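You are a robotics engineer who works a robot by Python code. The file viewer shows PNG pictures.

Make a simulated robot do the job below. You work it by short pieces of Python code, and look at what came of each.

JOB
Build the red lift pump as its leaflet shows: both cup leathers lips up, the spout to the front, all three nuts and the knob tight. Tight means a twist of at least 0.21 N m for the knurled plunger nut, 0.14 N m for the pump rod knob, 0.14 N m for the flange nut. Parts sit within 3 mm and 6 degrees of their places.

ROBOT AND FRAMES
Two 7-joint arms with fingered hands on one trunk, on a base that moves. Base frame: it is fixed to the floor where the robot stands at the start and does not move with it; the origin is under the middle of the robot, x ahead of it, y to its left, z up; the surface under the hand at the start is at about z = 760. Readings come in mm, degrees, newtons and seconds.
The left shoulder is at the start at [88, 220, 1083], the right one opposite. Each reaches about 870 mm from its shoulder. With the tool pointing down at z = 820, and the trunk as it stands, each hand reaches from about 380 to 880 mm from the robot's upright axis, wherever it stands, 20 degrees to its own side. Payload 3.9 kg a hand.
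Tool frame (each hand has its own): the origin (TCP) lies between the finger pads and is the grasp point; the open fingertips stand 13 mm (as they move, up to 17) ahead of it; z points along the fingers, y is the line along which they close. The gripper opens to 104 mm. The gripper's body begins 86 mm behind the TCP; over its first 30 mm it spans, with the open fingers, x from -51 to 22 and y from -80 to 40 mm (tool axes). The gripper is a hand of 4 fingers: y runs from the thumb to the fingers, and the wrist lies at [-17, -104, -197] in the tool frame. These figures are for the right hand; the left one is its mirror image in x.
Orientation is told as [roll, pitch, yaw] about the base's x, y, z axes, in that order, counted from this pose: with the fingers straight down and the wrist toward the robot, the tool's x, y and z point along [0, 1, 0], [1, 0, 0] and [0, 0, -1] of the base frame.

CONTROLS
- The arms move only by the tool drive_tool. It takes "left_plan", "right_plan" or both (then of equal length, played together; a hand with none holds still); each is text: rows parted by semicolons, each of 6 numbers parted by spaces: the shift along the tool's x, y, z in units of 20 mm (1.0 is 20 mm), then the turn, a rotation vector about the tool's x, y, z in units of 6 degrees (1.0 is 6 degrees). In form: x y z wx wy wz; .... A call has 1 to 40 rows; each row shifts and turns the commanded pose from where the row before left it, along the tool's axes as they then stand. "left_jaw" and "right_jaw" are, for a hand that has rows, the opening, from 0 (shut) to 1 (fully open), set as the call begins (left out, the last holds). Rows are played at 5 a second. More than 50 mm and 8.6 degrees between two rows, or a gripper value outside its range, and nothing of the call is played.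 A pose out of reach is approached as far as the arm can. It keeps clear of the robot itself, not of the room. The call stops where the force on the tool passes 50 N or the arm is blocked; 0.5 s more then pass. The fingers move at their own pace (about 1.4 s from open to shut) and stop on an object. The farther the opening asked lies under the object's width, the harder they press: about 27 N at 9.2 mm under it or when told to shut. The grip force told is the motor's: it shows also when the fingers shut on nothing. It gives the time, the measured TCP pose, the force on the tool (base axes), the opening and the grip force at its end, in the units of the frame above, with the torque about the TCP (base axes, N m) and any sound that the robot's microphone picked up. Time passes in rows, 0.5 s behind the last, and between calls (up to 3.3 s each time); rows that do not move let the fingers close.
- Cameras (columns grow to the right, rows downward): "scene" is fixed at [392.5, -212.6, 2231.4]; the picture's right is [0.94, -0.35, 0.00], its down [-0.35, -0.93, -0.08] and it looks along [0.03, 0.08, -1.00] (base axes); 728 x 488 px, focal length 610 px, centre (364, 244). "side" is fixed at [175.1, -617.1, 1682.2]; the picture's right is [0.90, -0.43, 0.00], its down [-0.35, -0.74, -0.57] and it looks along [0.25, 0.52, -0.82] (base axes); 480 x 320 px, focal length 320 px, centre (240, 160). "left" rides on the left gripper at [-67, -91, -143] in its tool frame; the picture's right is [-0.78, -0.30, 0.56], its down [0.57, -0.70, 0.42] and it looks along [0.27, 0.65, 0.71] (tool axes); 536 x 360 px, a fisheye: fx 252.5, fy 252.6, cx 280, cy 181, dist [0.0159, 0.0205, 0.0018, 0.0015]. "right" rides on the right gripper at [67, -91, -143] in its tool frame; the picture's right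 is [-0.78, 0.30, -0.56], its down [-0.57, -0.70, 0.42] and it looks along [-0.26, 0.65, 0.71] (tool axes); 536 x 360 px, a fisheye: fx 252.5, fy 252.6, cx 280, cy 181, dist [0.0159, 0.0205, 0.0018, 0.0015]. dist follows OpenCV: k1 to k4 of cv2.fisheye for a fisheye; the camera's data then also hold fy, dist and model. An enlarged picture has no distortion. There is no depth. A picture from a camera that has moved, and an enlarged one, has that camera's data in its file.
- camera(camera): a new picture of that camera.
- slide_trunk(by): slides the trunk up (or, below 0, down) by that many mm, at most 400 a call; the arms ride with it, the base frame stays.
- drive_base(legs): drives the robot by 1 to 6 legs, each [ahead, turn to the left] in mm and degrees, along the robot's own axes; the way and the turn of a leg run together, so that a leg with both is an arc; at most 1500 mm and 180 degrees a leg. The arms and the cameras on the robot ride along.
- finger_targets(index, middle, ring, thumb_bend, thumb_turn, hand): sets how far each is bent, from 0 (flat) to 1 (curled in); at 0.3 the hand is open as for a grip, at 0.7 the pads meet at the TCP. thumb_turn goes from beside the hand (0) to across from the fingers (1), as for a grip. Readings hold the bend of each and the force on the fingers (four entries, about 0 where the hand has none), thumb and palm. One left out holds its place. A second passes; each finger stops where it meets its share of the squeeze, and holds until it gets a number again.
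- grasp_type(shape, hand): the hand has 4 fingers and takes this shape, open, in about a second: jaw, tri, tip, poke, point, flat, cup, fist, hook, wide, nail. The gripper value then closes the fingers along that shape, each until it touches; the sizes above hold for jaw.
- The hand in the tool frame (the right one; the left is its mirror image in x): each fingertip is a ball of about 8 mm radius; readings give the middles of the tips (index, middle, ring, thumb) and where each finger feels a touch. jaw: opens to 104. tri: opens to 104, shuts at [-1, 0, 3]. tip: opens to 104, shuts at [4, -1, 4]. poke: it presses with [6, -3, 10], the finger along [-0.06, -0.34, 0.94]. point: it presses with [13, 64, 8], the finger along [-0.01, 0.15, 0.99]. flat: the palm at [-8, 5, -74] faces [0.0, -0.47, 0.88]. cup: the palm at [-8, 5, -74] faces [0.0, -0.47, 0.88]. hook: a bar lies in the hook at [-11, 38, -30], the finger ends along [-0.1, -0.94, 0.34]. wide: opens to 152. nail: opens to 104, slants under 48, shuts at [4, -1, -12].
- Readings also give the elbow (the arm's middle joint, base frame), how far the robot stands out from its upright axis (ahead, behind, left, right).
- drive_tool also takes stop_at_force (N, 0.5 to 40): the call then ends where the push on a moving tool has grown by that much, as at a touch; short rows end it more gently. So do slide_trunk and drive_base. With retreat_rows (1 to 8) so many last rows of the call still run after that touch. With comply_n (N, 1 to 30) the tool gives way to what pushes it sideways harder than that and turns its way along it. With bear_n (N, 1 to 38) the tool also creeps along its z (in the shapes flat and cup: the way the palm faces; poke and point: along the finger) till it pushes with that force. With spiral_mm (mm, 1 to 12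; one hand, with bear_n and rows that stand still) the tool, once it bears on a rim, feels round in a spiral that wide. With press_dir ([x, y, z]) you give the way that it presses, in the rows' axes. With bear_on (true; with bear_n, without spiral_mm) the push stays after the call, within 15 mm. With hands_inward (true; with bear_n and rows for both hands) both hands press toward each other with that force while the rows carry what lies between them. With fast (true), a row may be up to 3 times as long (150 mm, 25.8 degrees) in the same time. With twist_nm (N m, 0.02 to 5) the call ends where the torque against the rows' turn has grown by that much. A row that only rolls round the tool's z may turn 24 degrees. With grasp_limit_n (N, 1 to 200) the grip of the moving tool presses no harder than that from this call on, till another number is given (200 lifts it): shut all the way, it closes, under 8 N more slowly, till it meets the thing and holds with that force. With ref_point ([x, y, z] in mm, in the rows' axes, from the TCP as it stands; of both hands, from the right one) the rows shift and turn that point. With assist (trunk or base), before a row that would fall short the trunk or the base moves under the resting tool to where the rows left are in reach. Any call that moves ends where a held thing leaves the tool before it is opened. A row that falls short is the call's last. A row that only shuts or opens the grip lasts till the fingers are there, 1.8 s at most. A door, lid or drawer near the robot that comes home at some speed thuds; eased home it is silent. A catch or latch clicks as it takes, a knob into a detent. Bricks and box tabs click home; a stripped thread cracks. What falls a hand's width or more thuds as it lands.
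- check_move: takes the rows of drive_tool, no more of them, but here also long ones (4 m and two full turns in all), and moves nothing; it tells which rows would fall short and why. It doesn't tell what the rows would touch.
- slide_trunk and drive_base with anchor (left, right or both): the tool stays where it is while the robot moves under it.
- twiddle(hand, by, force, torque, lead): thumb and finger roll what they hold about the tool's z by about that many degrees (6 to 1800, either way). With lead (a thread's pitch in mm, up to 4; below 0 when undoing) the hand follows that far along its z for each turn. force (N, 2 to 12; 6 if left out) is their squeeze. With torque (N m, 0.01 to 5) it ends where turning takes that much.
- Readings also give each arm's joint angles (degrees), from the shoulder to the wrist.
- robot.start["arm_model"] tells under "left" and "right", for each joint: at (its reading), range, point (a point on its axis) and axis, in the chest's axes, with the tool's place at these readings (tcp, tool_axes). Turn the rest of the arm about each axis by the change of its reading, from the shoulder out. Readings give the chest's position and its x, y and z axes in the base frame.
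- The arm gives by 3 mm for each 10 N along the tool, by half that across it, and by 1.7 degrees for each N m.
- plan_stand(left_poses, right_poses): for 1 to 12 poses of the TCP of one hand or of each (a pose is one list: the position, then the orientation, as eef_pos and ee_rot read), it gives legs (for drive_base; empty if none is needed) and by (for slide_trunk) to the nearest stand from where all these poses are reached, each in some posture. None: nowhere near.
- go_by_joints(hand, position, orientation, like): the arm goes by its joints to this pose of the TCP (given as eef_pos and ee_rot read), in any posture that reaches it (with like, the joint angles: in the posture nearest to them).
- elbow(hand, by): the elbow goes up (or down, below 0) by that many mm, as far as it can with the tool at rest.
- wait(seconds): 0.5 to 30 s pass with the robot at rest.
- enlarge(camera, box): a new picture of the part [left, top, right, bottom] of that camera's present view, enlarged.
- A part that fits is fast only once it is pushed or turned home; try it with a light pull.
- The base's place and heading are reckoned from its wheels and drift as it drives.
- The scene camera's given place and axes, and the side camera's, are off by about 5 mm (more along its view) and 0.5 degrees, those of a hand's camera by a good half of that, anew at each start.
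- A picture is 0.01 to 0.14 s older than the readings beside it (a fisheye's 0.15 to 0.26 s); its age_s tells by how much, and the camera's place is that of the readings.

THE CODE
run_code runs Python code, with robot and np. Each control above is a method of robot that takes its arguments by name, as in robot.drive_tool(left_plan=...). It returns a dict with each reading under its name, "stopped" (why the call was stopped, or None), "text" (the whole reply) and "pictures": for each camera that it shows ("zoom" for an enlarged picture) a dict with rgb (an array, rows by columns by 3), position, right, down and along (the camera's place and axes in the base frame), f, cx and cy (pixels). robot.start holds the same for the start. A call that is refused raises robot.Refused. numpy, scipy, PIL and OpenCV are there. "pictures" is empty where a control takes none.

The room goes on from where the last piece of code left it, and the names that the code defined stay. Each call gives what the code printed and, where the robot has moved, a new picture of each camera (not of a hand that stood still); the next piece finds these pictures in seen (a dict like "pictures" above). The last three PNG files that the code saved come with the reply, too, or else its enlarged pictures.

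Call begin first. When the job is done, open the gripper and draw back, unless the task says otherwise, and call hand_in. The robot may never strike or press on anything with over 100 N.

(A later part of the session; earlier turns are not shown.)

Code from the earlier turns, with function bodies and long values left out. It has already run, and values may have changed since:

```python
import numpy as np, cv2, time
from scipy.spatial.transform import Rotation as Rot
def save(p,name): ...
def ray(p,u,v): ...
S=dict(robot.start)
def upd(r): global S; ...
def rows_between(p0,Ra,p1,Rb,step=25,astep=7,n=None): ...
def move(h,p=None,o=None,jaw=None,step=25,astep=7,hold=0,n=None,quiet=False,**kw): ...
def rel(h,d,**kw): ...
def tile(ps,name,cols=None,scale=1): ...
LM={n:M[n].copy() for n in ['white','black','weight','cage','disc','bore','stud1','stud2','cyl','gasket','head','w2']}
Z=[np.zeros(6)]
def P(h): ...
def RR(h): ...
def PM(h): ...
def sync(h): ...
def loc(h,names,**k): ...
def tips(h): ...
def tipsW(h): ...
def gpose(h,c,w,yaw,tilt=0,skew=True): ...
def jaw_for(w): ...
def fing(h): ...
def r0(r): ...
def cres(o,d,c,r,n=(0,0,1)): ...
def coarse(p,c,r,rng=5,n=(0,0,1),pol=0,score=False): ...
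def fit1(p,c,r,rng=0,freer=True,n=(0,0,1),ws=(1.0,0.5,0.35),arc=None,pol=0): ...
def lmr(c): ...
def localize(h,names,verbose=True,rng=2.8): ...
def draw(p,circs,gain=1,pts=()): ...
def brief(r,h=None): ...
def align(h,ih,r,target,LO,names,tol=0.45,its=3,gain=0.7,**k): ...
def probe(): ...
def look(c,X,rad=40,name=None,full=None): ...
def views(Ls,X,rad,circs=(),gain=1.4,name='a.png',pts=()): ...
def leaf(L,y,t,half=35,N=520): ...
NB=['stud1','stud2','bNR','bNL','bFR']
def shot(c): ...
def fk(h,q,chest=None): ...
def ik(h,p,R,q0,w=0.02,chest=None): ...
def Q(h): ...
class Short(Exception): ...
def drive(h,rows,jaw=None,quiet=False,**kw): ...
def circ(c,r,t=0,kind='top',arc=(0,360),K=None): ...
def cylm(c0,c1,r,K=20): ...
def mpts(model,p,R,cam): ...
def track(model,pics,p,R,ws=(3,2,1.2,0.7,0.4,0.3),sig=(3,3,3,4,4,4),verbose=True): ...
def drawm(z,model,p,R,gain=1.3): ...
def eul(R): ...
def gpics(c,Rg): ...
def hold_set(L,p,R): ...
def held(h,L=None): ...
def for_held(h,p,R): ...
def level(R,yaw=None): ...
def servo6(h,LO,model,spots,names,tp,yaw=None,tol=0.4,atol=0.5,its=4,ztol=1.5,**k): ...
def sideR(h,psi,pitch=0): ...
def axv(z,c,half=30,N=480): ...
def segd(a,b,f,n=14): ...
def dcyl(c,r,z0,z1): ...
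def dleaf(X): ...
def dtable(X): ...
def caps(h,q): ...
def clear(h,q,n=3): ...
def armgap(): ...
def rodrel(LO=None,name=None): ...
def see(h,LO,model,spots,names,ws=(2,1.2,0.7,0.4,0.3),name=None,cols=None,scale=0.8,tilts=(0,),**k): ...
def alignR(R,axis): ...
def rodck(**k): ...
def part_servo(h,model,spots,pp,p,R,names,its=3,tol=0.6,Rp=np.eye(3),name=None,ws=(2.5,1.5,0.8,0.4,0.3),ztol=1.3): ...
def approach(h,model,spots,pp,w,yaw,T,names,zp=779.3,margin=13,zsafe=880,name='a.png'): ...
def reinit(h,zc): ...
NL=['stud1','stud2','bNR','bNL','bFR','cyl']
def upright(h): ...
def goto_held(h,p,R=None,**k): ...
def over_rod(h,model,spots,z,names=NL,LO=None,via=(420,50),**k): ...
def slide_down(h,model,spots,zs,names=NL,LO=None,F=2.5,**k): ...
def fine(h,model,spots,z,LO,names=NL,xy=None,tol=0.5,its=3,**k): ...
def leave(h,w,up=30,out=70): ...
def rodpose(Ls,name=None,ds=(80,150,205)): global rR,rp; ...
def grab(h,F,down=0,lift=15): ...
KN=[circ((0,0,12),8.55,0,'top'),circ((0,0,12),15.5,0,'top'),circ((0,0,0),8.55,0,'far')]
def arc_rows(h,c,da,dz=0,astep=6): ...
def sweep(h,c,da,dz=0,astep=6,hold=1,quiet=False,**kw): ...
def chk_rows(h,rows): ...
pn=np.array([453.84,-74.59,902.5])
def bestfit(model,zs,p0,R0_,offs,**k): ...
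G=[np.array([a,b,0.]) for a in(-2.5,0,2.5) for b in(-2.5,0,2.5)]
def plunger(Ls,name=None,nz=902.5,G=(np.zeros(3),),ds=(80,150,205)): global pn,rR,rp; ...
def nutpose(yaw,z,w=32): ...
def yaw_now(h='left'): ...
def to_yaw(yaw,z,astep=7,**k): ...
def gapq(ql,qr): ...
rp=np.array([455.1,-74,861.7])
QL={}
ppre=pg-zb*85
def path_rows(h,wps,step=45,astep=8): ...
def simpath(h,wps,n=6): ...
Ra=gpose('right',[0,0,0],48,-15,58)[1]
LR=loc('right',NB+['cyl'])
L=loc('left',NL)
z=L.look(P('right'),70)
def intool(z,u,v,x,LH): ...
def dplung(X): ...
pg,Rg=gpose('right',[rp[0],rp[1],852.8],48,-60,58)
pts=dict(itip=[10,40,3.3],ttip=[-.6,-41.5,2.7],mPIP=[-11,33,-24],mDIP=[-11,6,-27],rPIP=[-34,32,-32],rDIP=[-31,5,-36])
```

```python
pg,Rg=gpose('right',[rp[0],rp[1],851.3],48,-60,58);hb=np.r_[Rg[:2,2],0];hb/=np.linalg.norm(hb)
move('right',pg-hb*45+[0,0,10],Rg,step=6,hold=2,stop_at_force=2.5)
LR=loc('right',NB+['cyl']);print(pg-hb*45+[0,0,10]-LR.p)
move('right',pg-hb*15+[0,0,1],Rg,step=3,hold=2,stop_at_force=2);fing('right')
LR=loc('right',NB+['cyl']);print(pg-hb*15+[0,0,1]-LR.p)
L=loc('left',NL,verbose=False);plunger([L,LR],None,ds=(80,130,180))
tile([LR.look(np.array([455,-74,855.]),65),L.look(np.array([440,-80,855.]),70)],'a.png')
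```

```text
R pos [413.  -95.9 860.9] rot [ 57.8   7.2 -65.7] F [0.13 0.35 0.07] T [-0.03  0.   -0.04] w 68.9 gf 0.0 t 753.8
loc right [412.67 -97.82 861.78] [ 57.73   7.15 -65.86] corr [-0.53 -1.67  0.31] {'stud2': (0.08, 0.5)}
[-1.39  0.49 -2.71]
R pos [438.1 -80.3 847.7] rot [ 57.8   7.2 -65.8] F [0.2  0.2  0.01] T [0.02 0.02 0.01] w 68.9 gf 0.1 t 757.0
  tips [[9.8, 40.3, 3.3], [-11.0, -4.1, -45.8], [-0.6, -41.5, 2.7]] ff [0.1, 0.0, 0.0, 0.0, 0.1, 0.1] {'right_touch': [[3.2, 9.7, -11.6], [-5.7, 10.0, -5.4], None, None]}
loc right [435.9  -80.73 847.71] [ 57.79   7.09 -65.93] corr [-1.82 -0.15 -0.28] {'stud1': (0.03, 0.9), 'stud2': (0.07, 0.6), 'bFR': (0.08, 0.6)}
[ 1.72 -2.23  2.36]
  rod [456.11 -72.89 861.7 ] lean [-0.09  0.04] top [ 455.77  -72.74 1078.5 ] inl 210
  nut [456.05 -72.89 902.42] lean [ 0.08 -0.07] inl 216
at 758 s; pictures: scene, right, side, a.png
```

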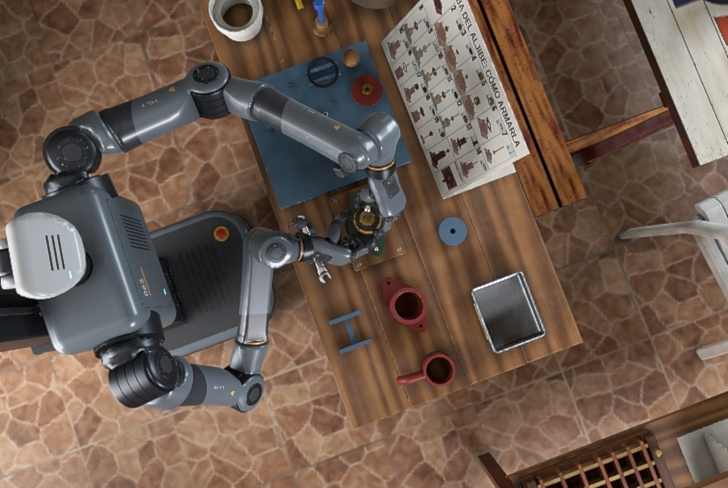

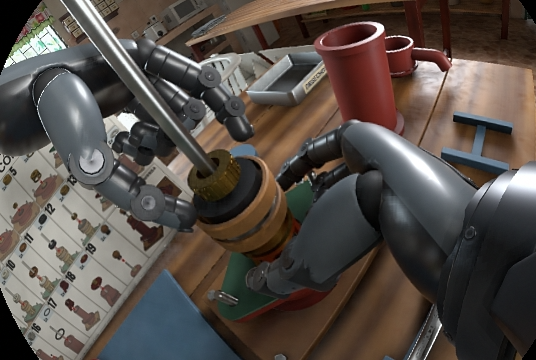

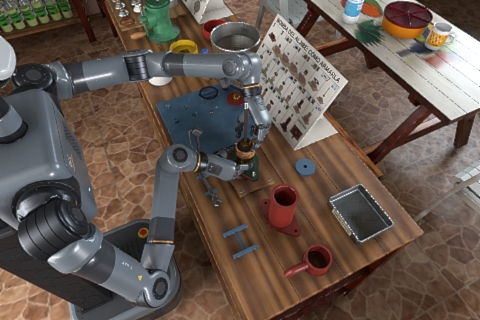

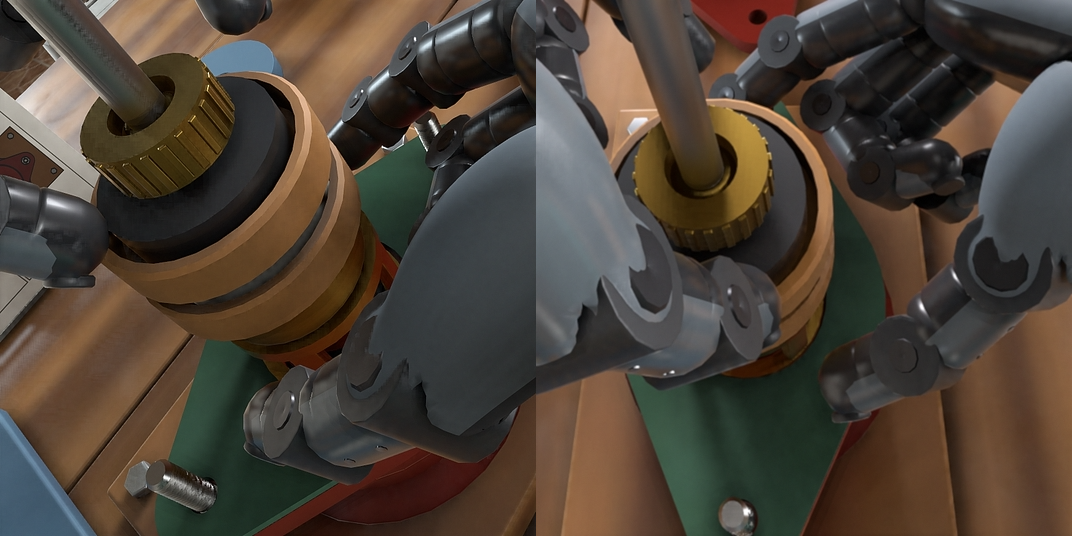

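```python
pg,Rg=gpose('right',[455.8,-73.3,851.3],48,-60,58)
NR=['stud1','stud2','bFR','bNL','bFL','cyl']
move('right',pg-hb*4,Rg,step=2,hold=2,stop_at_force=2);fing('right')
for i in range(4):
    LR=loc('right',NR,verbose=False);e=pg-LR.p;print(e,LR.n,PM('right'))
    if np.linalg.norm(e)<0.9: break
    m=np.linalg.norm(e);move('right',LR.p+e*max(0.5,(m-0.5)/m),Rg,step=1.5,hold=2,stop_at_force=2,quiet=True)
L=loc('left',NL,verbose=False);plunger([L,LR],None,ds=(80,130,180));fing('right');print(tipsW('right'))
tile([LR.look(np.array([455,-74,855.]),65),L.look(np.array([440,-80,855.]),70)],'a.png')
```

```text
R pos [449.5 -78.7 849. ] rot [ 57.8   7.2 -65.9] F [-0.14  0.25  0.04] T [ 0.02 -0.01 -0.04] w 68.9 gf 0.0 t 759.4
  tips [[9.8, 40.3, 3.3], [-11.0, -4.1, -45.8], [-0.6, -41.5, 2.7]] ff [0.1, 0.0, 0.0, 0.0, 0.0, 0.1] {'right_touch': [[3.2, 9.7, -11.6], [-5.7, 10.0, -5.4], None, None]}
[2.15 2.33 0.47] ['bFR', 'bFL'] [449.4 -78.7 848.9]
[ 0.52  0.83 -0.24] ['stud1', 'bFR', 'bFL'] [451.2 -76.6 848.9]
[ 0.57  0.88 -0.2 ] ['stud1', 'bFR', 'bFL'] [451.2 -76.6 848.9]
[ 0.93 -0.3  -0.07] ['stud1', 'bFR', 'bFL'] [452.5 -74.2 849.9]
  rod [456.2  -73.32 861.7 ] lean [-0.02 -0.32] top [ 456.13  -74.53 1078.5 ] inl 141
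  nut [456.14 -73.53 902.37] lean [-0.86 -0.04] inl 160
  tips [[9.8, 40.3, 3.3], [-11.0, -4.1, -45.8], [-0.6, -41.5, 2.7]] ff [0.0, 0.0, 0.0, 0.0, 0.0, 0.1] {'right_touch': [[3.2, 9.7, -11.6], [-5.7, 10.0, -5.4], None, None]}
[[ 475.07 -109.4   850.86]
 [ 409.4   -91.88  864.87]
 [ 391.5   -95.38  853.69]
 [ 435.66  -36.98  852.38]]
at 765 s; pictures: scene, right, side, a.png
```

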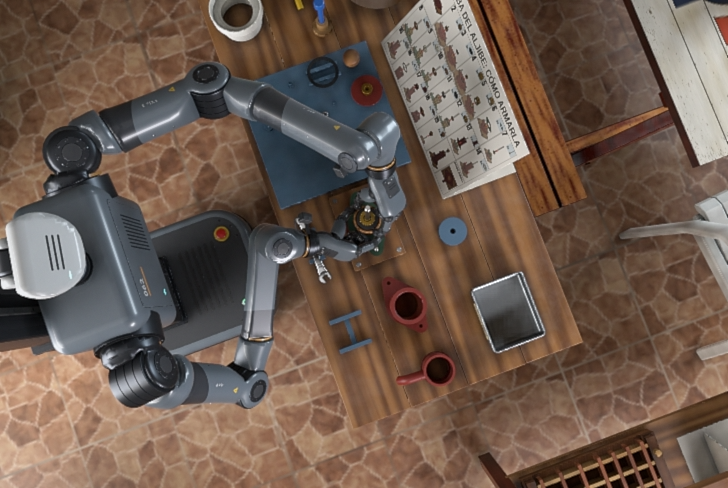

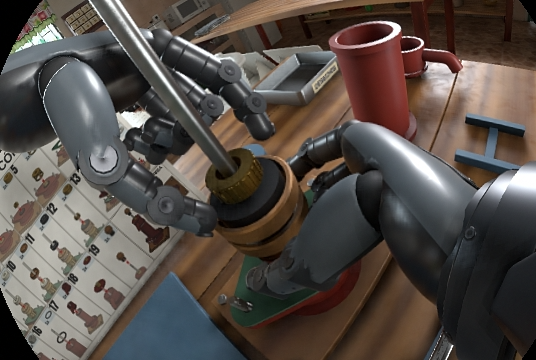

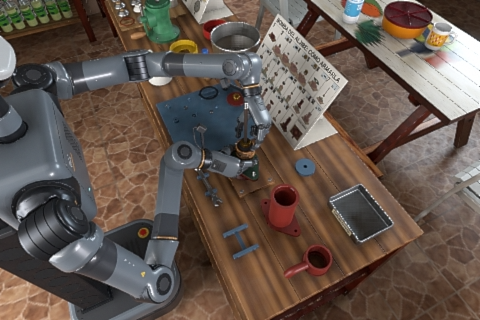

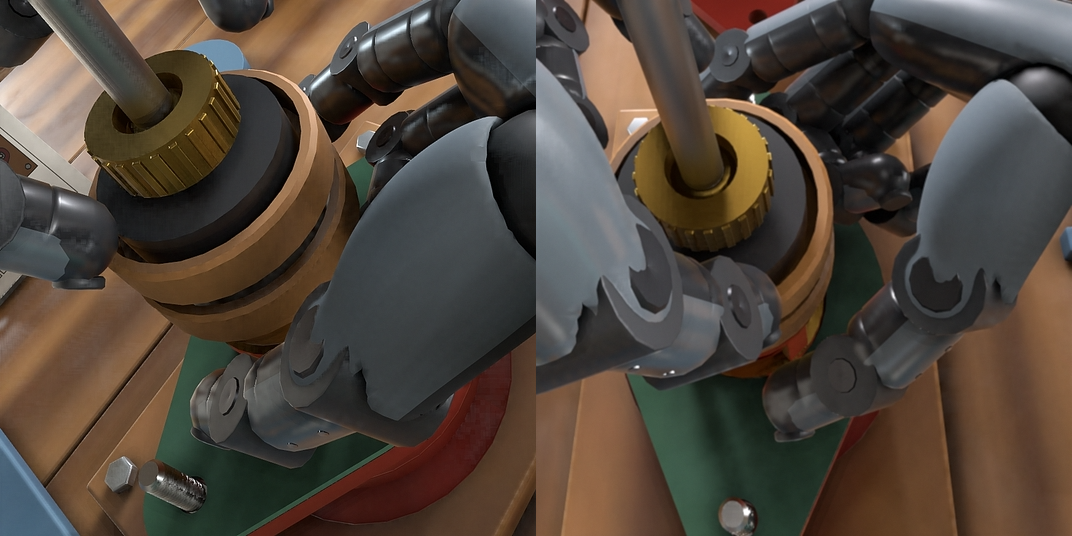

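```python
r=drive('right',Z*3,jaw=0.0,grasp_limit_n=6);fing('right')
r=drive('right',Z*5,jaw=0.0,grasp_limit_n=11);fing('right')
r=upd(robot.wait(seconds=2));brief(r,'right');fing('right')
LR=loc('right',NR);L=loc('left',NL,verbose=False);plunger([L,LR],None,ds=(80,130,180));print(tipsW('right'))
tile([LR.look(np.array([455,-74,855.]),65),L.look(np.array([440,-80,855.]),70)],'a.png')
```

```text
R pos [452.7 -74.5 849.6] rot [ 57.6   6.9 -65.6] F [ 0.46 -0.29  0.04] T [-0.01  0.03 -0.03] w 41.8 gf 5.8 t 768.0
   touch [[7.6, 21.8, 3.6], None, None, [1.1, -24.5, 3.5]] ff [6.2, 0.1, 0.0, 0.1, 5.4]
  tips [[8.5, 28.2, 4.1], [-11.4, -2.9, -52.6], [0.0, -30.7, 2.6]] ff [6.2, 0.1, 0.0, 0.1, 5.4, 0.0] {'right_touch': [[7.6, 21.8, 3.6], None, None, [1.1, -24.5, 3.5]]}
R pos [452.7 -74.6 849.7] rot [ 57.6   6.9 -65.6] F [ 1.05 -0.29  0.21] T [ 0.02 -0.02  0.  ] w 40.3 gf 11.8 t 769.1
   touch [[8.1, 22.4, 4.1], None, None, [0.3, -24.5, 3.1]] ff [10.8, 0.1, 0.0, 0.1, 10.0]
  tips [[9.0, 27.3, 5.0], [-10.9, -2.4, -57.0], [0.0, -30.7, 2.6]] ff [10.8, 0.1, 0.0, 0.1, 10.0, 0.0] {'right_touch': [[8.1, 22.4, 4.1], None, None, [0.3, -24.5, 3.1]]}
R pos [452.7 -74.6 849.7] rot [ 57.6   6.9 -65.6] F [ 0.88 -0.64  0.27] T [ 0.    0.01 -0.01] w 40.3 gf 11.2 t 771.1
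   touch [[8.3, 21.9, 3.7], None, None, [1.1, -25.8, 3.0]] ff [10.8, 0.0, 0.0, 0.0, 10.0]
  tips [[9.0, 27.3, 5.0], [-10.9, -2.4, -57.0], [0.0, -30.7, 2.6]] ff [10.8, 0.0, 0.0, 0.0, 10.0, 0.0] {'right_touch': [[8.3, 21.9, 3.7], None, None, [1.1, -25.8, 3.0]]}
loc right [451.12 -76.06 848.34] [ 57.58   6.91 -65.61] corr [-0.96 -1.56 -0.06] {'stud1': (0.05, 0.9), 'stud2': (0.05, 0.9), 'bFR': (0.09, 0.7), 'bFL': (0.08, 0.6)}
  rod [456.07 -72.93 861.7 ] lean [-0.07 -0.06] top [ 455.79  -73.14 1078.5 ] inl 200
  nut [455.85 -72.94 902.63] lean [0.38 0.06] inl 202
[[ 470.8   -97.55  849.93]
 [ 402.06  -98.52  869.83]
 [ 385.88 -103.06  857.14]
 [ 440.47  -47.25  850.65]]
at 772 s; pictures: scene, right, side, a.png
```

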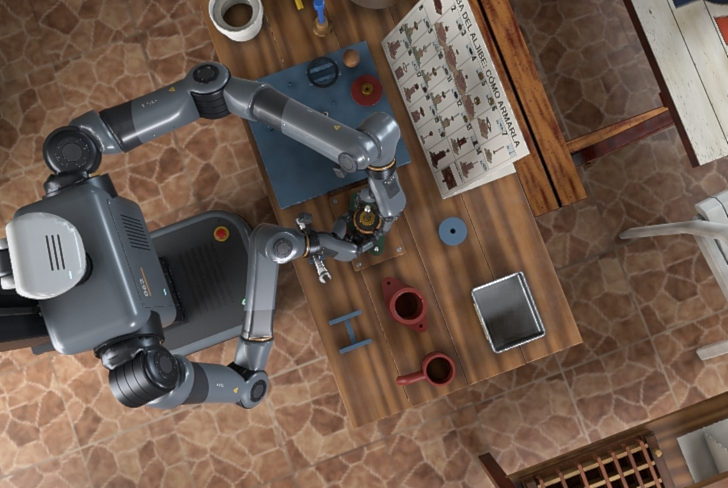

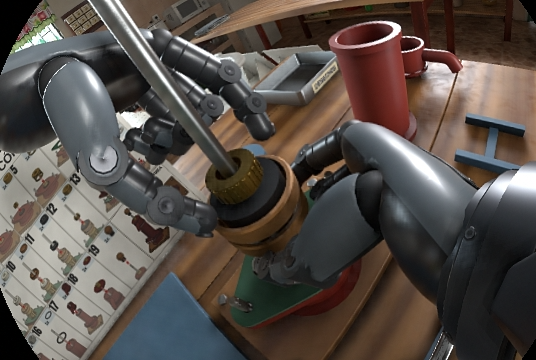

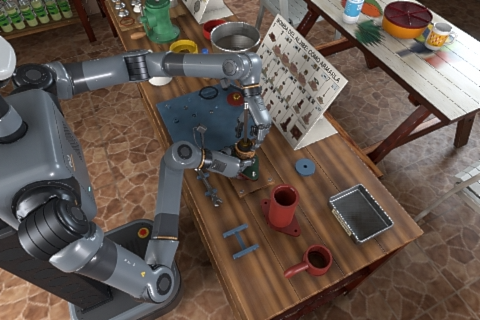

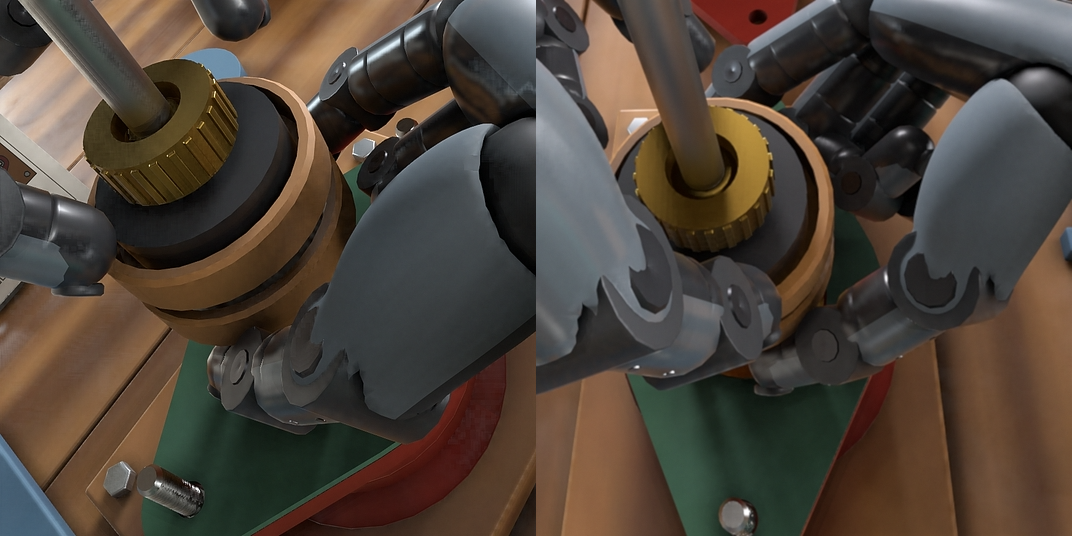

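```python
r=rel('right',[0,0,-1.2],step=0.4,hold=4,stop_at_force=4)
LR=loc('right',NR,verbose=False)
print([(y,gapq(QL[y][0],Q('right'))) for y in (-10,-20,-30,-40)])
rp=np.array([455.9,-72.95,861.7]);zn=902.5
r=to_yaw(-35,zn+9.7,astep=4,stop_at_force=2);print(armgap())
def ltrim(yaw,z,tol=0.7,its=2):
    for i in range(its+1):
        L=loc('left',NL,verbose=False);p,R=nutpose(yaw,z);e=p-L.p;m=np.linalg.norm(e)
        if m<tol or i==its: break
        move('left',L.p+e*max(0.5,(m-0.4)/m),R,step=1.5,hold=1,quiet=True)
    print('  trim',e,L.n);return L
L=ltrim(-35,zn+9.7)
r=drive('left',Z*4,jaw=0.0,grasp_limit_n=7);fing('left');brief(r,'right')
z0=LR.look(np.r_[rp[:2],zn+6],30)
r=sweep('left',rp,-60,dz=-0.2,astep=4,hold=3,twist_nm=0.15);fing('left');brief(r,'right')
z1=LR.look(np.r_[rp[:2],zn+6],30)
L=loc('left',NL,verbose=False);plunger([L,LR],None,ds=(80,130,180))
tile([z0,z1],'a.png')
```

```text
R pos [452.4 -74.4 849.6] rot [ 57.7   6.8 -65.7] F [ 2.16 -0.88  1.06] T [ 0.    0.   -0.04] w 40.2 gf 10.8 t 773.4
   touch [[7.2, 21.5, 4.2], None, None, [1.5, -24.9, 2.9]] ff [11.3, 0.0, 0.0, 0.1, 9.6]
[(-10, (-5, 'neck', 'cam')), (-20, (11, 'neck', 'cam')), (-30, (27, 'neck', 'cam')), (-40, (37, 'cam', 'cam'))]
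L pos [458.1 -67.6 916.4] rot [-25.7   3.7 -23.8] F [-0.43 -0.15  0.05] T [-0.02  0.01  0.01] w 50.3 gf 0.1 t 776.9
[(38, 'neck', 'cam'), (46, 'palm', 'cam')]
  trim [ 0.16  0.22 -0.55] ['stud1', 'bNL', 'bFR']
L pos [457.9 -68.1 916.5] rot [-25.7   3.8 -23.9] F [ 0.21 -0.76  0.18] T [0.   0.04 0.03] w 24.6 gf 6.7 t 779.9
   touch [[-7.6, 14.1, 3.9], None, None, [0.2, -16.2, 1.6]] ff [7.2, 0.1, 0.0, 0.0, 6.2]
  tips [[-7.9, 19.3, 4.1], [9.9, -3.3, -55.7], [0.4, -22.7, 2.9]] ff [7.2, 0.1, 0.0, 0.0, 6.2, 0.0] {'left_touch': [[-7.6, 14.1, 3.9], None, None, [0.2, -16.2, 1.6]]}
R pos [452.2 -74.6 849.4] rot [ 57.7   6.8 -65.6] F [ 0.02 -0.54  0.27] T [ 0.   -0.01  0.02] w 41.0 gf 10.4 t 779.9
   touch [[7.6, 22.7, 4.5], None, None, [1.7, -24.9, 3.3]] ff [11.4, 0.0, 0.1, 0.0, 11.3]
L pos [459.9 -74.  914.4] rot [-25.6   3.5 -83.9] F [-1.55  0.84  0.79] T [0.01 0.01 0.05] w 24.8 gf 7.3 t 783.7
   touch [[-6.2, 14.0, 3.2], None, None, [-0.4, -16.8, 3.0]] ff [5.4, 0.0, 0.0, 0.1, 7.1]
  tips [[-8.0, 18.3, 3.6], [10.3, -1.4, -57.6], [0.3, -22.9, 2.3]] ff [5.4, 0.0, 0.0, 0.1, 7.1, 0.0] {'left_touch': [[-6.2, 14.0, 3.2], None, None, [-0.4, -16.8, 3.0]]}
R pos [452.2 -74.6 849.3] rot [ 57.7   6.8 -65.7] F [ 0.09 -0.7  -0.25] T [-0.03 -0.02  0.  ] w 41.0 gf 10.9 t 783.7
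   touch [[7.9, 21.1, 4.2], None, None, [1.8, -25.0, 2.3]] ff [11.6, 0.0, 0.0, 0.0, 10.9]
  rod [455.23 -72.17 861.7 ] lean [ 0.07 -0.11] top [ 455.49  -72.59 1078.5 ] inl 167
  nut [455.28 -72.23 902.84] lean [ 0.42 -0.09] inl 165
at 784 s; pictures: scene, left, side, a.png
```

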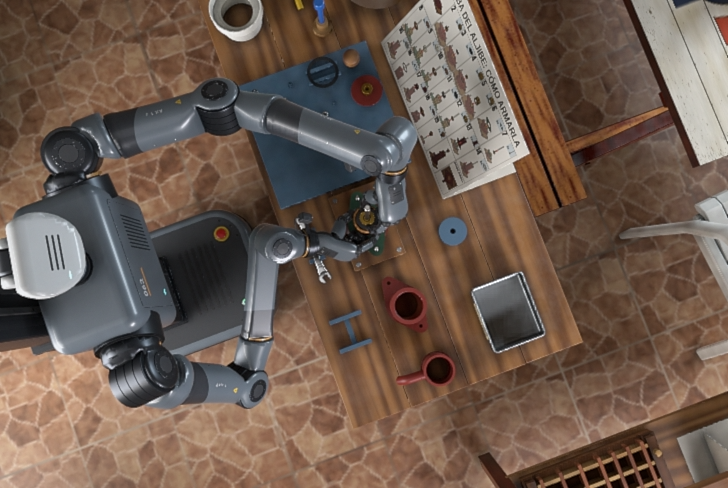

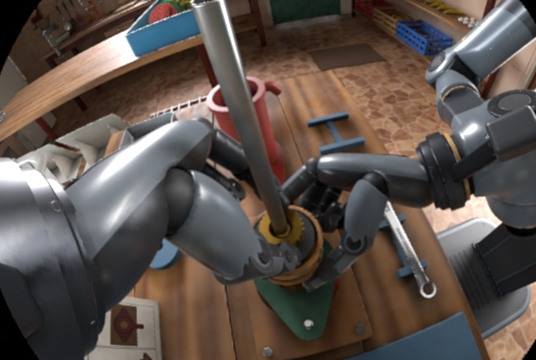

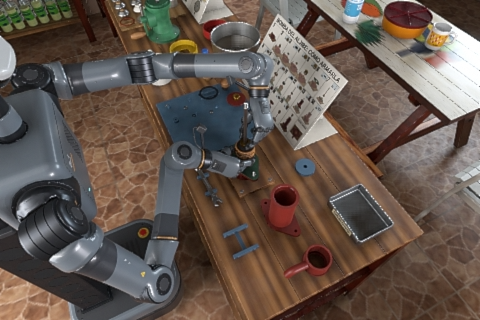

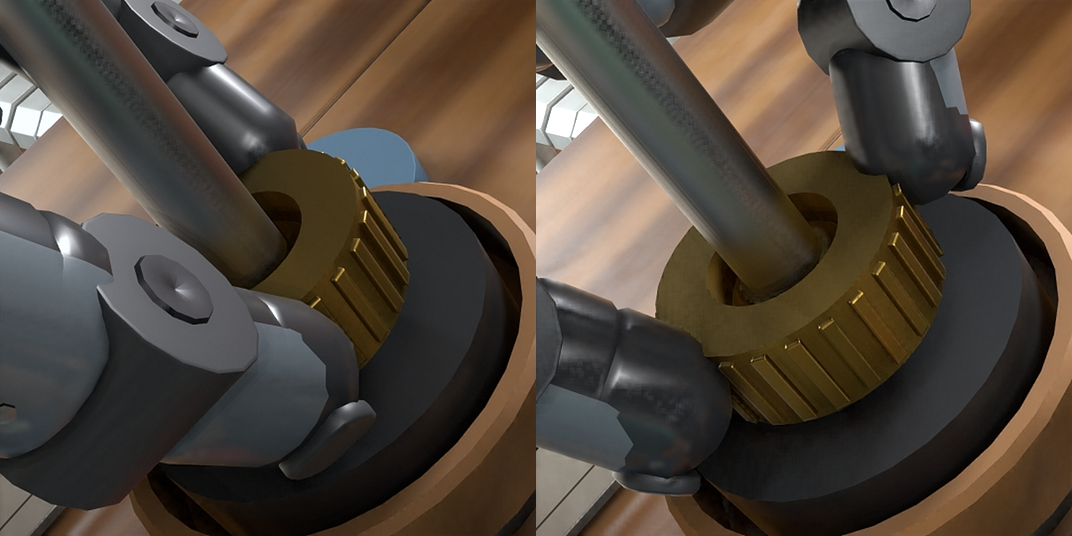

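```python
def nutz(L=None,name=None):
    Ls=[LR]+([L] if L else [])
    p0=np.r_[pn[:2],pn[2]]
    zs=[X.look(p0+[0,0,8],26) for X in Ls]
    n,p,R=bestfit(KN,zs,p0,np.eye(3),[np.zeros(3),np.array([0,0,-0.8])],sig=(1,1,1,0.5,0.5,0.01),ws=(1.2,0.7,0.4,0.3))
    if name: tile([drawm(z,KN,p,R) for z in zs],name)
    return p,n
def stroke(F=7,y0=-33,da=-64,tw=0.13,zc=9.7,dz=-0.5):
    global pn,rp,L
    drive('left',Z*1,jaw=jaw_for(46),quiet=True)
    L=loc('left',NL,verbose=False);pn,n=nutz(L,'a.png');rp=np.r_[pn[:2],861.7];print('nut',pn,n)
    r=to_yaw(y0,pn[2]+zc,astep=5,quiet=True,hold=1,stop_at_force=3)
    if r['stopped']: return r
    L=ltrim(y0,pn[2]+zc,tol=0.9,its=1)
    r=drive('left',Z*3,jaw=0.0,grasp_limit_n=F,quiet=True)
    r=sweep('left',rp,da,dz=dz,astep=4,hold=3,twist_nm=tw,quiet=True)
    print('  T',r['left_torque'],'F',r['left_contact_force'],'ff',r['left_finger forces'][0],r['left_finger forces'][4],'| R T',r['right_torque'],r['right_finger forces'][0],'yaw %.0f'%yaw_now())
    return r
for i in range(5):
    r=stroke()
    if r['stopped']: break
```

```text
nut [455.23 -72.15 902.65] 181
  trim [ 0.35  0.15 -0.22] ['stud1', 'bNL', 'bFR']
  T [0.03, 0.01, 0.02] F [-2.6, 1.2, 0.8] ff 6.6 7.6 | R T [0.0, 0.02, 0.01] 11.5 yaw -97
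nut [455.34 -72.48 902.53] 212
  trim [-0.22 -1.33  0.16] ['stud1', 'bNL', 'bFR']
  T [-0.01, -0.01, 0.03] F [0.2, 0.2, 0.0] ff 5.1 5.3 | R T [-0.04, -0.01, -0.02] 11.2 yaw -97
nut [455.38 -72.48 902.45] 172
  trim [ 0.14 -0.02  1.21] ['stud1', 'bNL', 'bFR']
  T [0.01, -0.02, 0.03] F [-0.6, 1.2, -0.3] ff 2.2 3.0 | R T [-0.04, 0.02, -0.02] 11.5 yaw -97
nut [455.62 -72.58 902.08] 216
  trim [-0.14 -0.52  0.16] ['stud1', 'bNL', 'bFR']
  T [0.01, 0.02, 0.03] F [-0.2, -1.0, -0.3] ff 7.8 6.5 | R T [0.01, -0.02, 0.01] 10.8 yaw -97
nut [454.95 -72.26 902.04] 213
  trim [-0.15 -0.77 -0.1 ] ['stud1', 'bNL', 'bFR']
  T [0.02, 0.0, 0.04] F [1.9, 0.2, 0.3] ff 5.7 6.6 | R T [0.0, -0.04, -0.02] 11.2 yaw -97
at 849 s; pictures: scene, side, a.png
```

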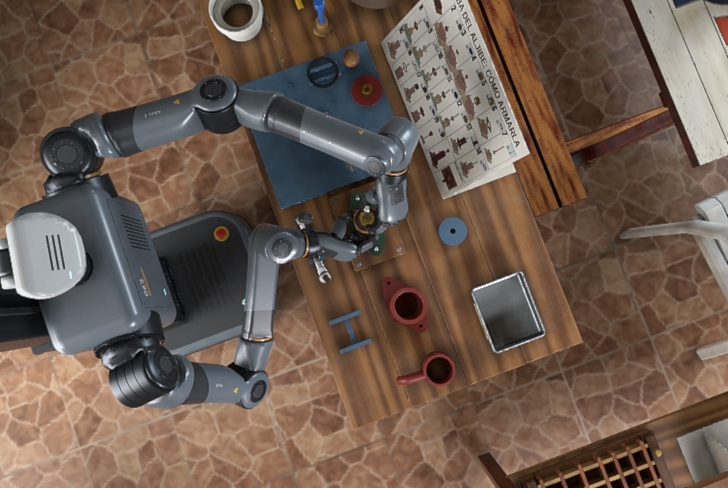

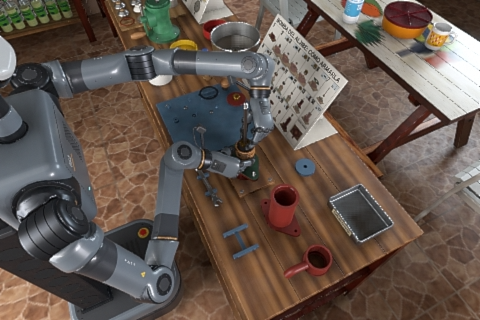

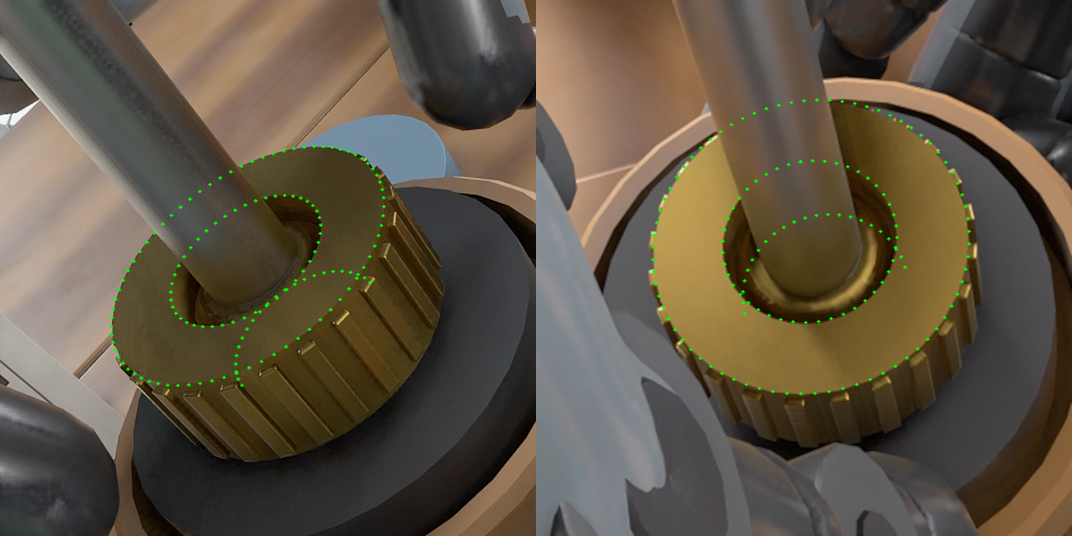

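```python
for i in range(8):
    r=stroke()
    if r['stopped'] or r['left_torque'][2]>0.1: break
```

```text
nut [454.81 -72.37 902.  ] 206
  trim [-0.5  -0.65 -0.26] ['stud1', 'bNL', 'bFR']
  T [-0.05, -0.03, -0.02] F [1.0, 0.2, 0.5] ff 2.8 3.9 | R T [0.0, -0.03, -0.01] 10.8 yaw -97
nut [455.28 -72.2  901.68] 178
  trim [-0.92  0.28 -0.23] ['stud1', 'bNL', 'bFR', 'cyl']
  T [-0.02, 0.04, 0.07] F [-0.5, 0.3, 1.7] ff 6.6 6.5 | R T [-0.02, -0.03, 0.01] 11.0 yaw -97
nut [455.13 -72.21 901.39] 171
  trim [ 0.75  0.24 -0.11] ['stud1', 'bNL', 'bFR']
  T [-0.03, -0.02, 0.06] F [1.5, -0.8, 0.0] ff 5.3 5.3 | R T [-0.02, 0.0, -0.04] 11.3 yaw -97
nut [455.38 -72.19 901.12] 162
  trim [ 0.14 -0.39 -0.69] ['stud1', 'bNL', 'bFR', 'cyl']
  T [0.01, 0.01, 0.02] F [-0.2, 0.3, 0.2] ff 5.4 6.2 | R T [0.0, 0.03, -0.01] 10.8 yaw -97
nut [455.23 -72.13 900.91] 208
  trim [-0.5   0.26  1.09] ['stud1', 'bNL', 'bFR', 'cyl']
  T [0.0, 0.02, 0.01] F [1.2, 0.2, 2.9] ff 4.9 5.0 | R T [-0.02, -0.03, -0.05] 6.7 yaw -97
nut [454.84 -71.74 900.16] 216
  trim [ 0.1  -0.14  0.96] ['stud1', 'bNL', 'bFR']
  T [0.03, 0.03, -0.01] F [-0.1, -0.1, 0.3] ff 3.8 4.5 | R T [0.01, -0.02, -0.06] 11.7 yaw -97
nut [454.72 -71.61 899.95] 207
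  trim [ 0.21 -0.45 -1.79] ['stud1', 'bNL']
  T [0.0, 0.0, 0.01] F [0.8, -1.0, -1.3] ff 5.6 5.6 | R T [0.06, -0.03, -0.04] 11.2 yaw -97
nut [454.69 -71.68 899.72] 187
  trim [-0.25 -0.54  0.84] ['stud1', 'bNL', 'bFR', 'cyl']
  T [0.0, -0.02, 0.03] F [-0.2, -0.8, -0.6] ff 5.8 5.0 | R T [-0.02, -0.02, -0.04] 12.1 yaw -97
at 950 s; pictures: scene, right, left, side, a.png
```

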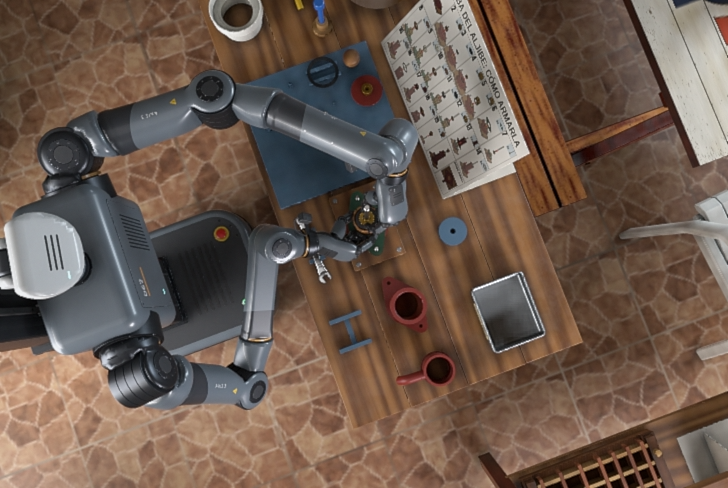

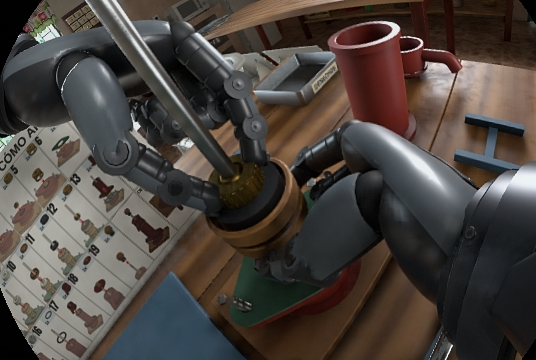

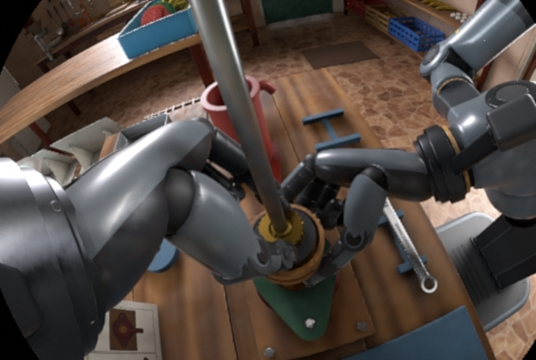

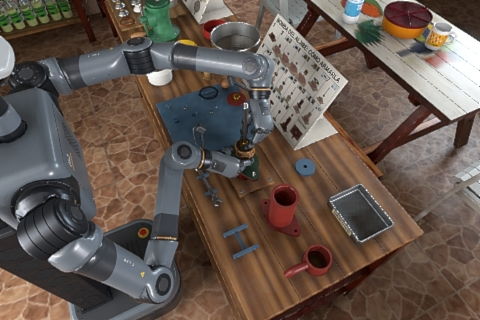

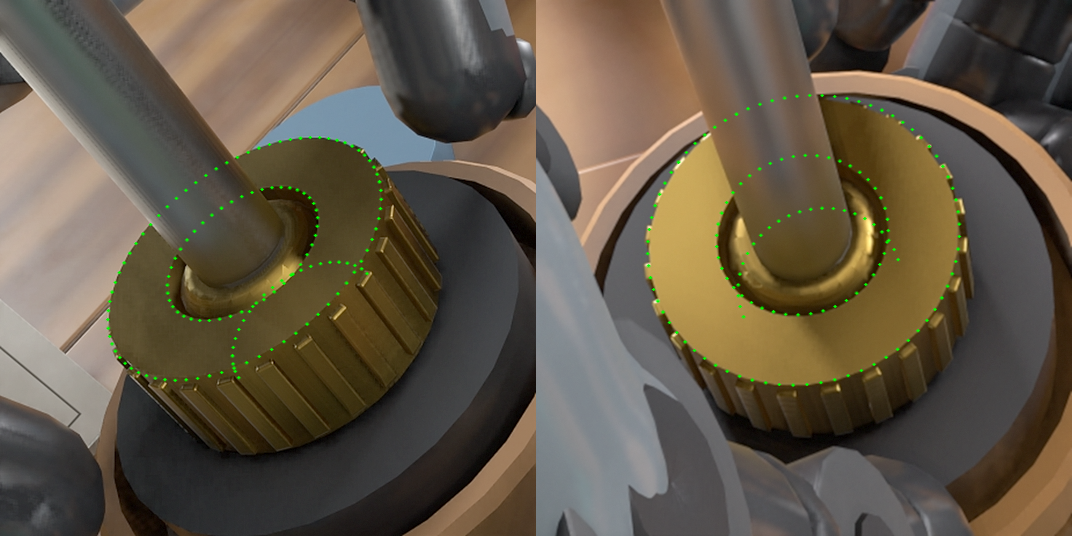

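```python
LR=loc('right',NR);fing('right')
for i in range(7):
    r=stroke(zc=max(9.7,907.9-(pn[2]-0.3)),dz=-0.2)
    if r['stopped'] or r['left_torque'][2]>0.1: break
brief(r)
```

```text
loc right [450.22 -76.16 848.26] [ 57.73   6.8  -65.57] corr [-2.04 -0.38 -0.06] {'stud1': (0.03, 0.9), 'stud2': (0.06, 0.9), 'bFR': (0.05, 0.5), 'bFL': (0.08, 0.6)}
  tips [[9.6, 23.0, 4.4], [-11.0, -2.9, -57.0], [0.9, -27.8, 3.5]] ff [12.0, 0.0, 0.0, 0.1, 10.7, 0.1] {'right_touch': [[7.7, 21.9, 4.8], None, None, [0.0, -24.6, 3.4]]}
nut [454.93 -72.1  899.07] 215
  trim [-0.08 -0.54  0.91] ['stud1', 'bNL', 'bFR']
  T [0.02, 0.04, 0.01] F [1.6, -1.1, 3.1] ff 7.9 6.9 | R T [-0.02, -0.03, -0.03] 11.9 yaw -97
nut [454.69 -72.21 898.82] 217
  trim [ 0.18 -0.86  0.15] ['stud1', 'bNL', 'bFR']
  T [0.0, 0.02, 0.02] F [-1.5, 1.9, 0.6] ff 4.7 6.6 | R T [-0.01, -0.03, -0.03] 13.9 yaw -97
nut [455.05 -72.37 898.4 ] 209
  trim [-0.59 -0.79  0.81] ['stud1', 'bNL', 'bFR', 'cyl']
  T [-0.04, 0.0, -0.02] F [5.0, -0.1, 5.3] ff 6.2 6.7 | R T [-0.05, -0.03, -0.01] 7.5 yaw -97
L pos [462.3 -77.6 920.3] rot [-25.4   3.6 -86. ] F [ 7.81  0.89 22.35] T [ 0.07  0.02 -0.01] w 13.6 gf 0.1 t 991.0
   touch [None, None, None, [0.6, -15.0, 10.6]] ff [0.1, 0.0, 0.0, 0.0, 2.4]
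  STOPPED: stopped in row 1 (left hand): the force on the tool passed its limit at 61 N (the readings are from after the 
  extra {'stops so far': '1, the hardest at 61 N'}
nut [454.84 -72.24 898.73] 118
L pos [460.9 -70.7 921.3] rot [-25.9   3.5 -72.4] F [ 0.2 -0.9  0.2] T [ 0.   -0.02  0.03] w 15.7 gf 0.1 t 992.9
   touch [[-8.5, 17.0, 13.6], None, None, None] ff [1.1, 0.0, 0.0, 0.0, 0.1]
  STOPPED: stopped in row 5 (left hand): the force on the tool changed by as much as was asked; the commanded pose now li
  extra {'stops so far': '1, the hardest at 61 N'}
L pos [460.9 -70.7 921.3] rot [-25.9   3.5 -72.4] F [ 0.2 -0.9  0.2] T [ 0.   -0.02  0.03] w 15.7 gf 0.1 t 992.9
   touch [[-8.5, 17.0, 13.6], None, None, None] ff [1.1, 0.0, 0.0, 0.0, 0.1]
R pos [453.6 -75.4 850. ] rot [ 58.2   6.7 -65.4] F [1.  0.3 1. ] T [ 0.05  0.04 -0.05] w 33.6 gf 4.8 t 992.9
   touch [[7.6, 21.3, 3.6], None, None, [1.5, -25.0, 2.0]] ff [5.7, 0.0, 0.0, 0.1, 5.2]
  STOPPED: stopped in row 5 (left hand): the force on the tool changed by as much as was asked; the commanded pose now li
  extra {'stops so far': '1, the hardest at 61 N'}
at 993 s; hardest force stop 61 N; pictures: scene, left, side, a.png
```

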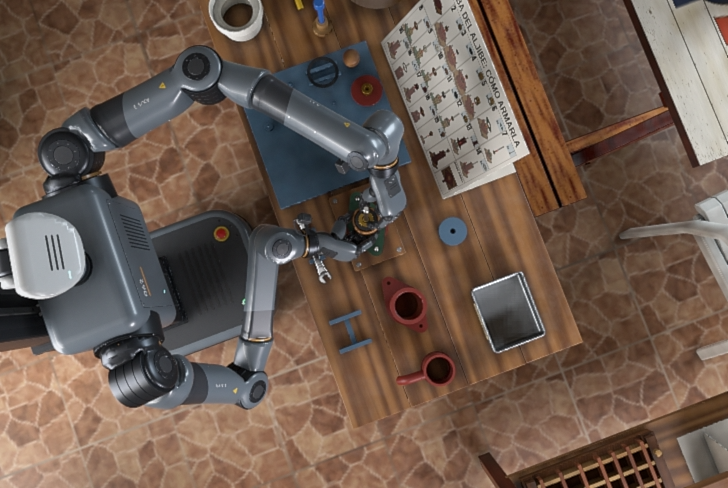

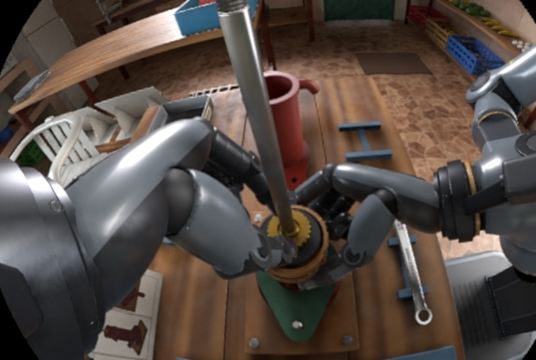

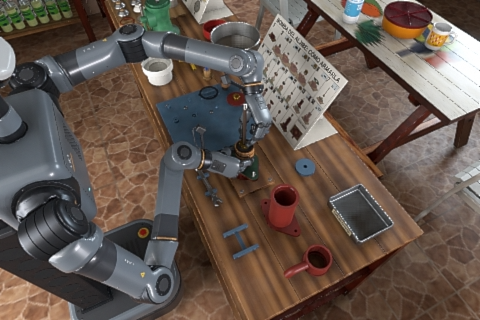

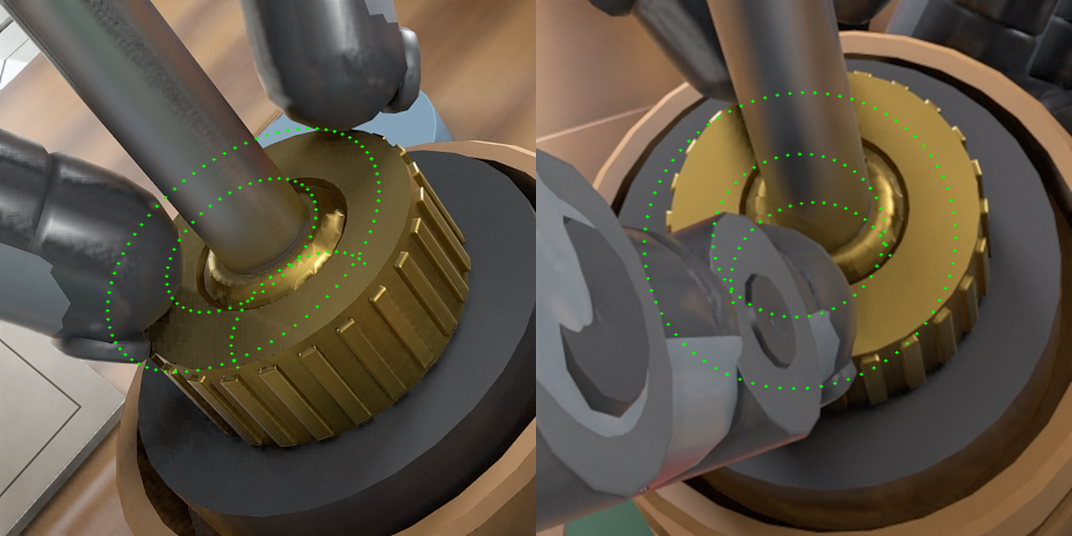

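```python
sync('left');sync('right')
r=rel('left',[0,0,10],step=2,hold=1,stop_at_force=4)
r=drive('left',Z*2,jaw=jaw_for(50),stop_at_force=4);brief(r,'right');fing('right')
LR=loc('right',NR);L=loc('left',NL)
rp=np.array([453.5,-74,861.7])
plunger([L,LR],None,nz=898,ds=(80,130,180),G=G);print(tipsW('right'))
zs=[X.look(pn+[0,0,4],36) for X in (LR,L)]
tile([drawm(z,KN,pn,np.eye(3)) for z in zs]+[LR.look(np.array([455,-74,845.]),65),L.look(np.array([455,-74,835.]),60)],'a.png',2)
```

```text
L pos [461.8 -70.9 928.9] rot [-26.    3.7 -72.3] F [-0.3  0.8 -0.2] T [ 0.01  0.05 -0.04] w 14.7 gf 0.1 t 994.3
  extra {'stops so far': '1, the hardest at 61 N'}
L pos [461.8 -70.9 928.8] rot [-26.1   3.4 -72.3] F [ 0.03  0.07 -0.24] T [0.02 0.   0.  ] w 47.9 gf 0.0 t 995.5
  extra {'stops so far': '1, the hardest at 61 N'}
R pos [453.9 -75.2 849.9] rot [ 58.1   6.8 -65.6] F [1.2  0.86 2.4 ] T [ 0.06 -0.01 -0.02] w 33.6 gf 11.3 t 995.5
   touch [[7.8, 20.7, 4.5], None, None, [-0.3, -25.1, 1.6]] ff [10.8, 0.1, 0.0, 0.0, 11.1]
  extra {'stops so far': '1, the hardest at 61 N'}
  tips [[8.6, 23.6, 4.5], [-12.1, -3.0, -57.0], [0.6, -26.8, 2.5]] ff [10.8, 0.1, 0.0, 0.0, 11.1, 0.0] {'right_touch': [[7.8, 20.7, 4.5], None, None, [-0.3, -25.1, 1.6]]}
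loc right [450.9  -75.92 849.14] [ 58.08   6.89 -65.5 ] corr [-1.31 -1.32 -0.25] {'stud1': (0.05, 0.9), 'stud2': (0.04, 0.9), 'bFR': (0.1, 0.5), 'bFL': (0.08, 0.7)}
loc left [461.66 -70.48 928.01] [-25.85   3.45 -72.25] corr [-0.19  1.51 -0.43] {'stud1': (0.04, 1.0), 'bNL': (0.08, 0.5), 'bFR': (0.07, 0.5)}
  rod [452.27 -74.12 861.7 ] lean [-0.11 -0.04] top [ 451.86  -74.26 1078.5 ] inl 190
  nut [452.07 -74.1  898.6 ] lean [0.35 0.48] inl 184
[[ 468.47  -94.3   851.2 ]
 [ 400.81  -98.09  869.23]
 [ 386.09 -102.08  857.96]
 [ 442.05  -50.6   851.55]]
at 996 s; pictures: scene, left, side, a.png
```

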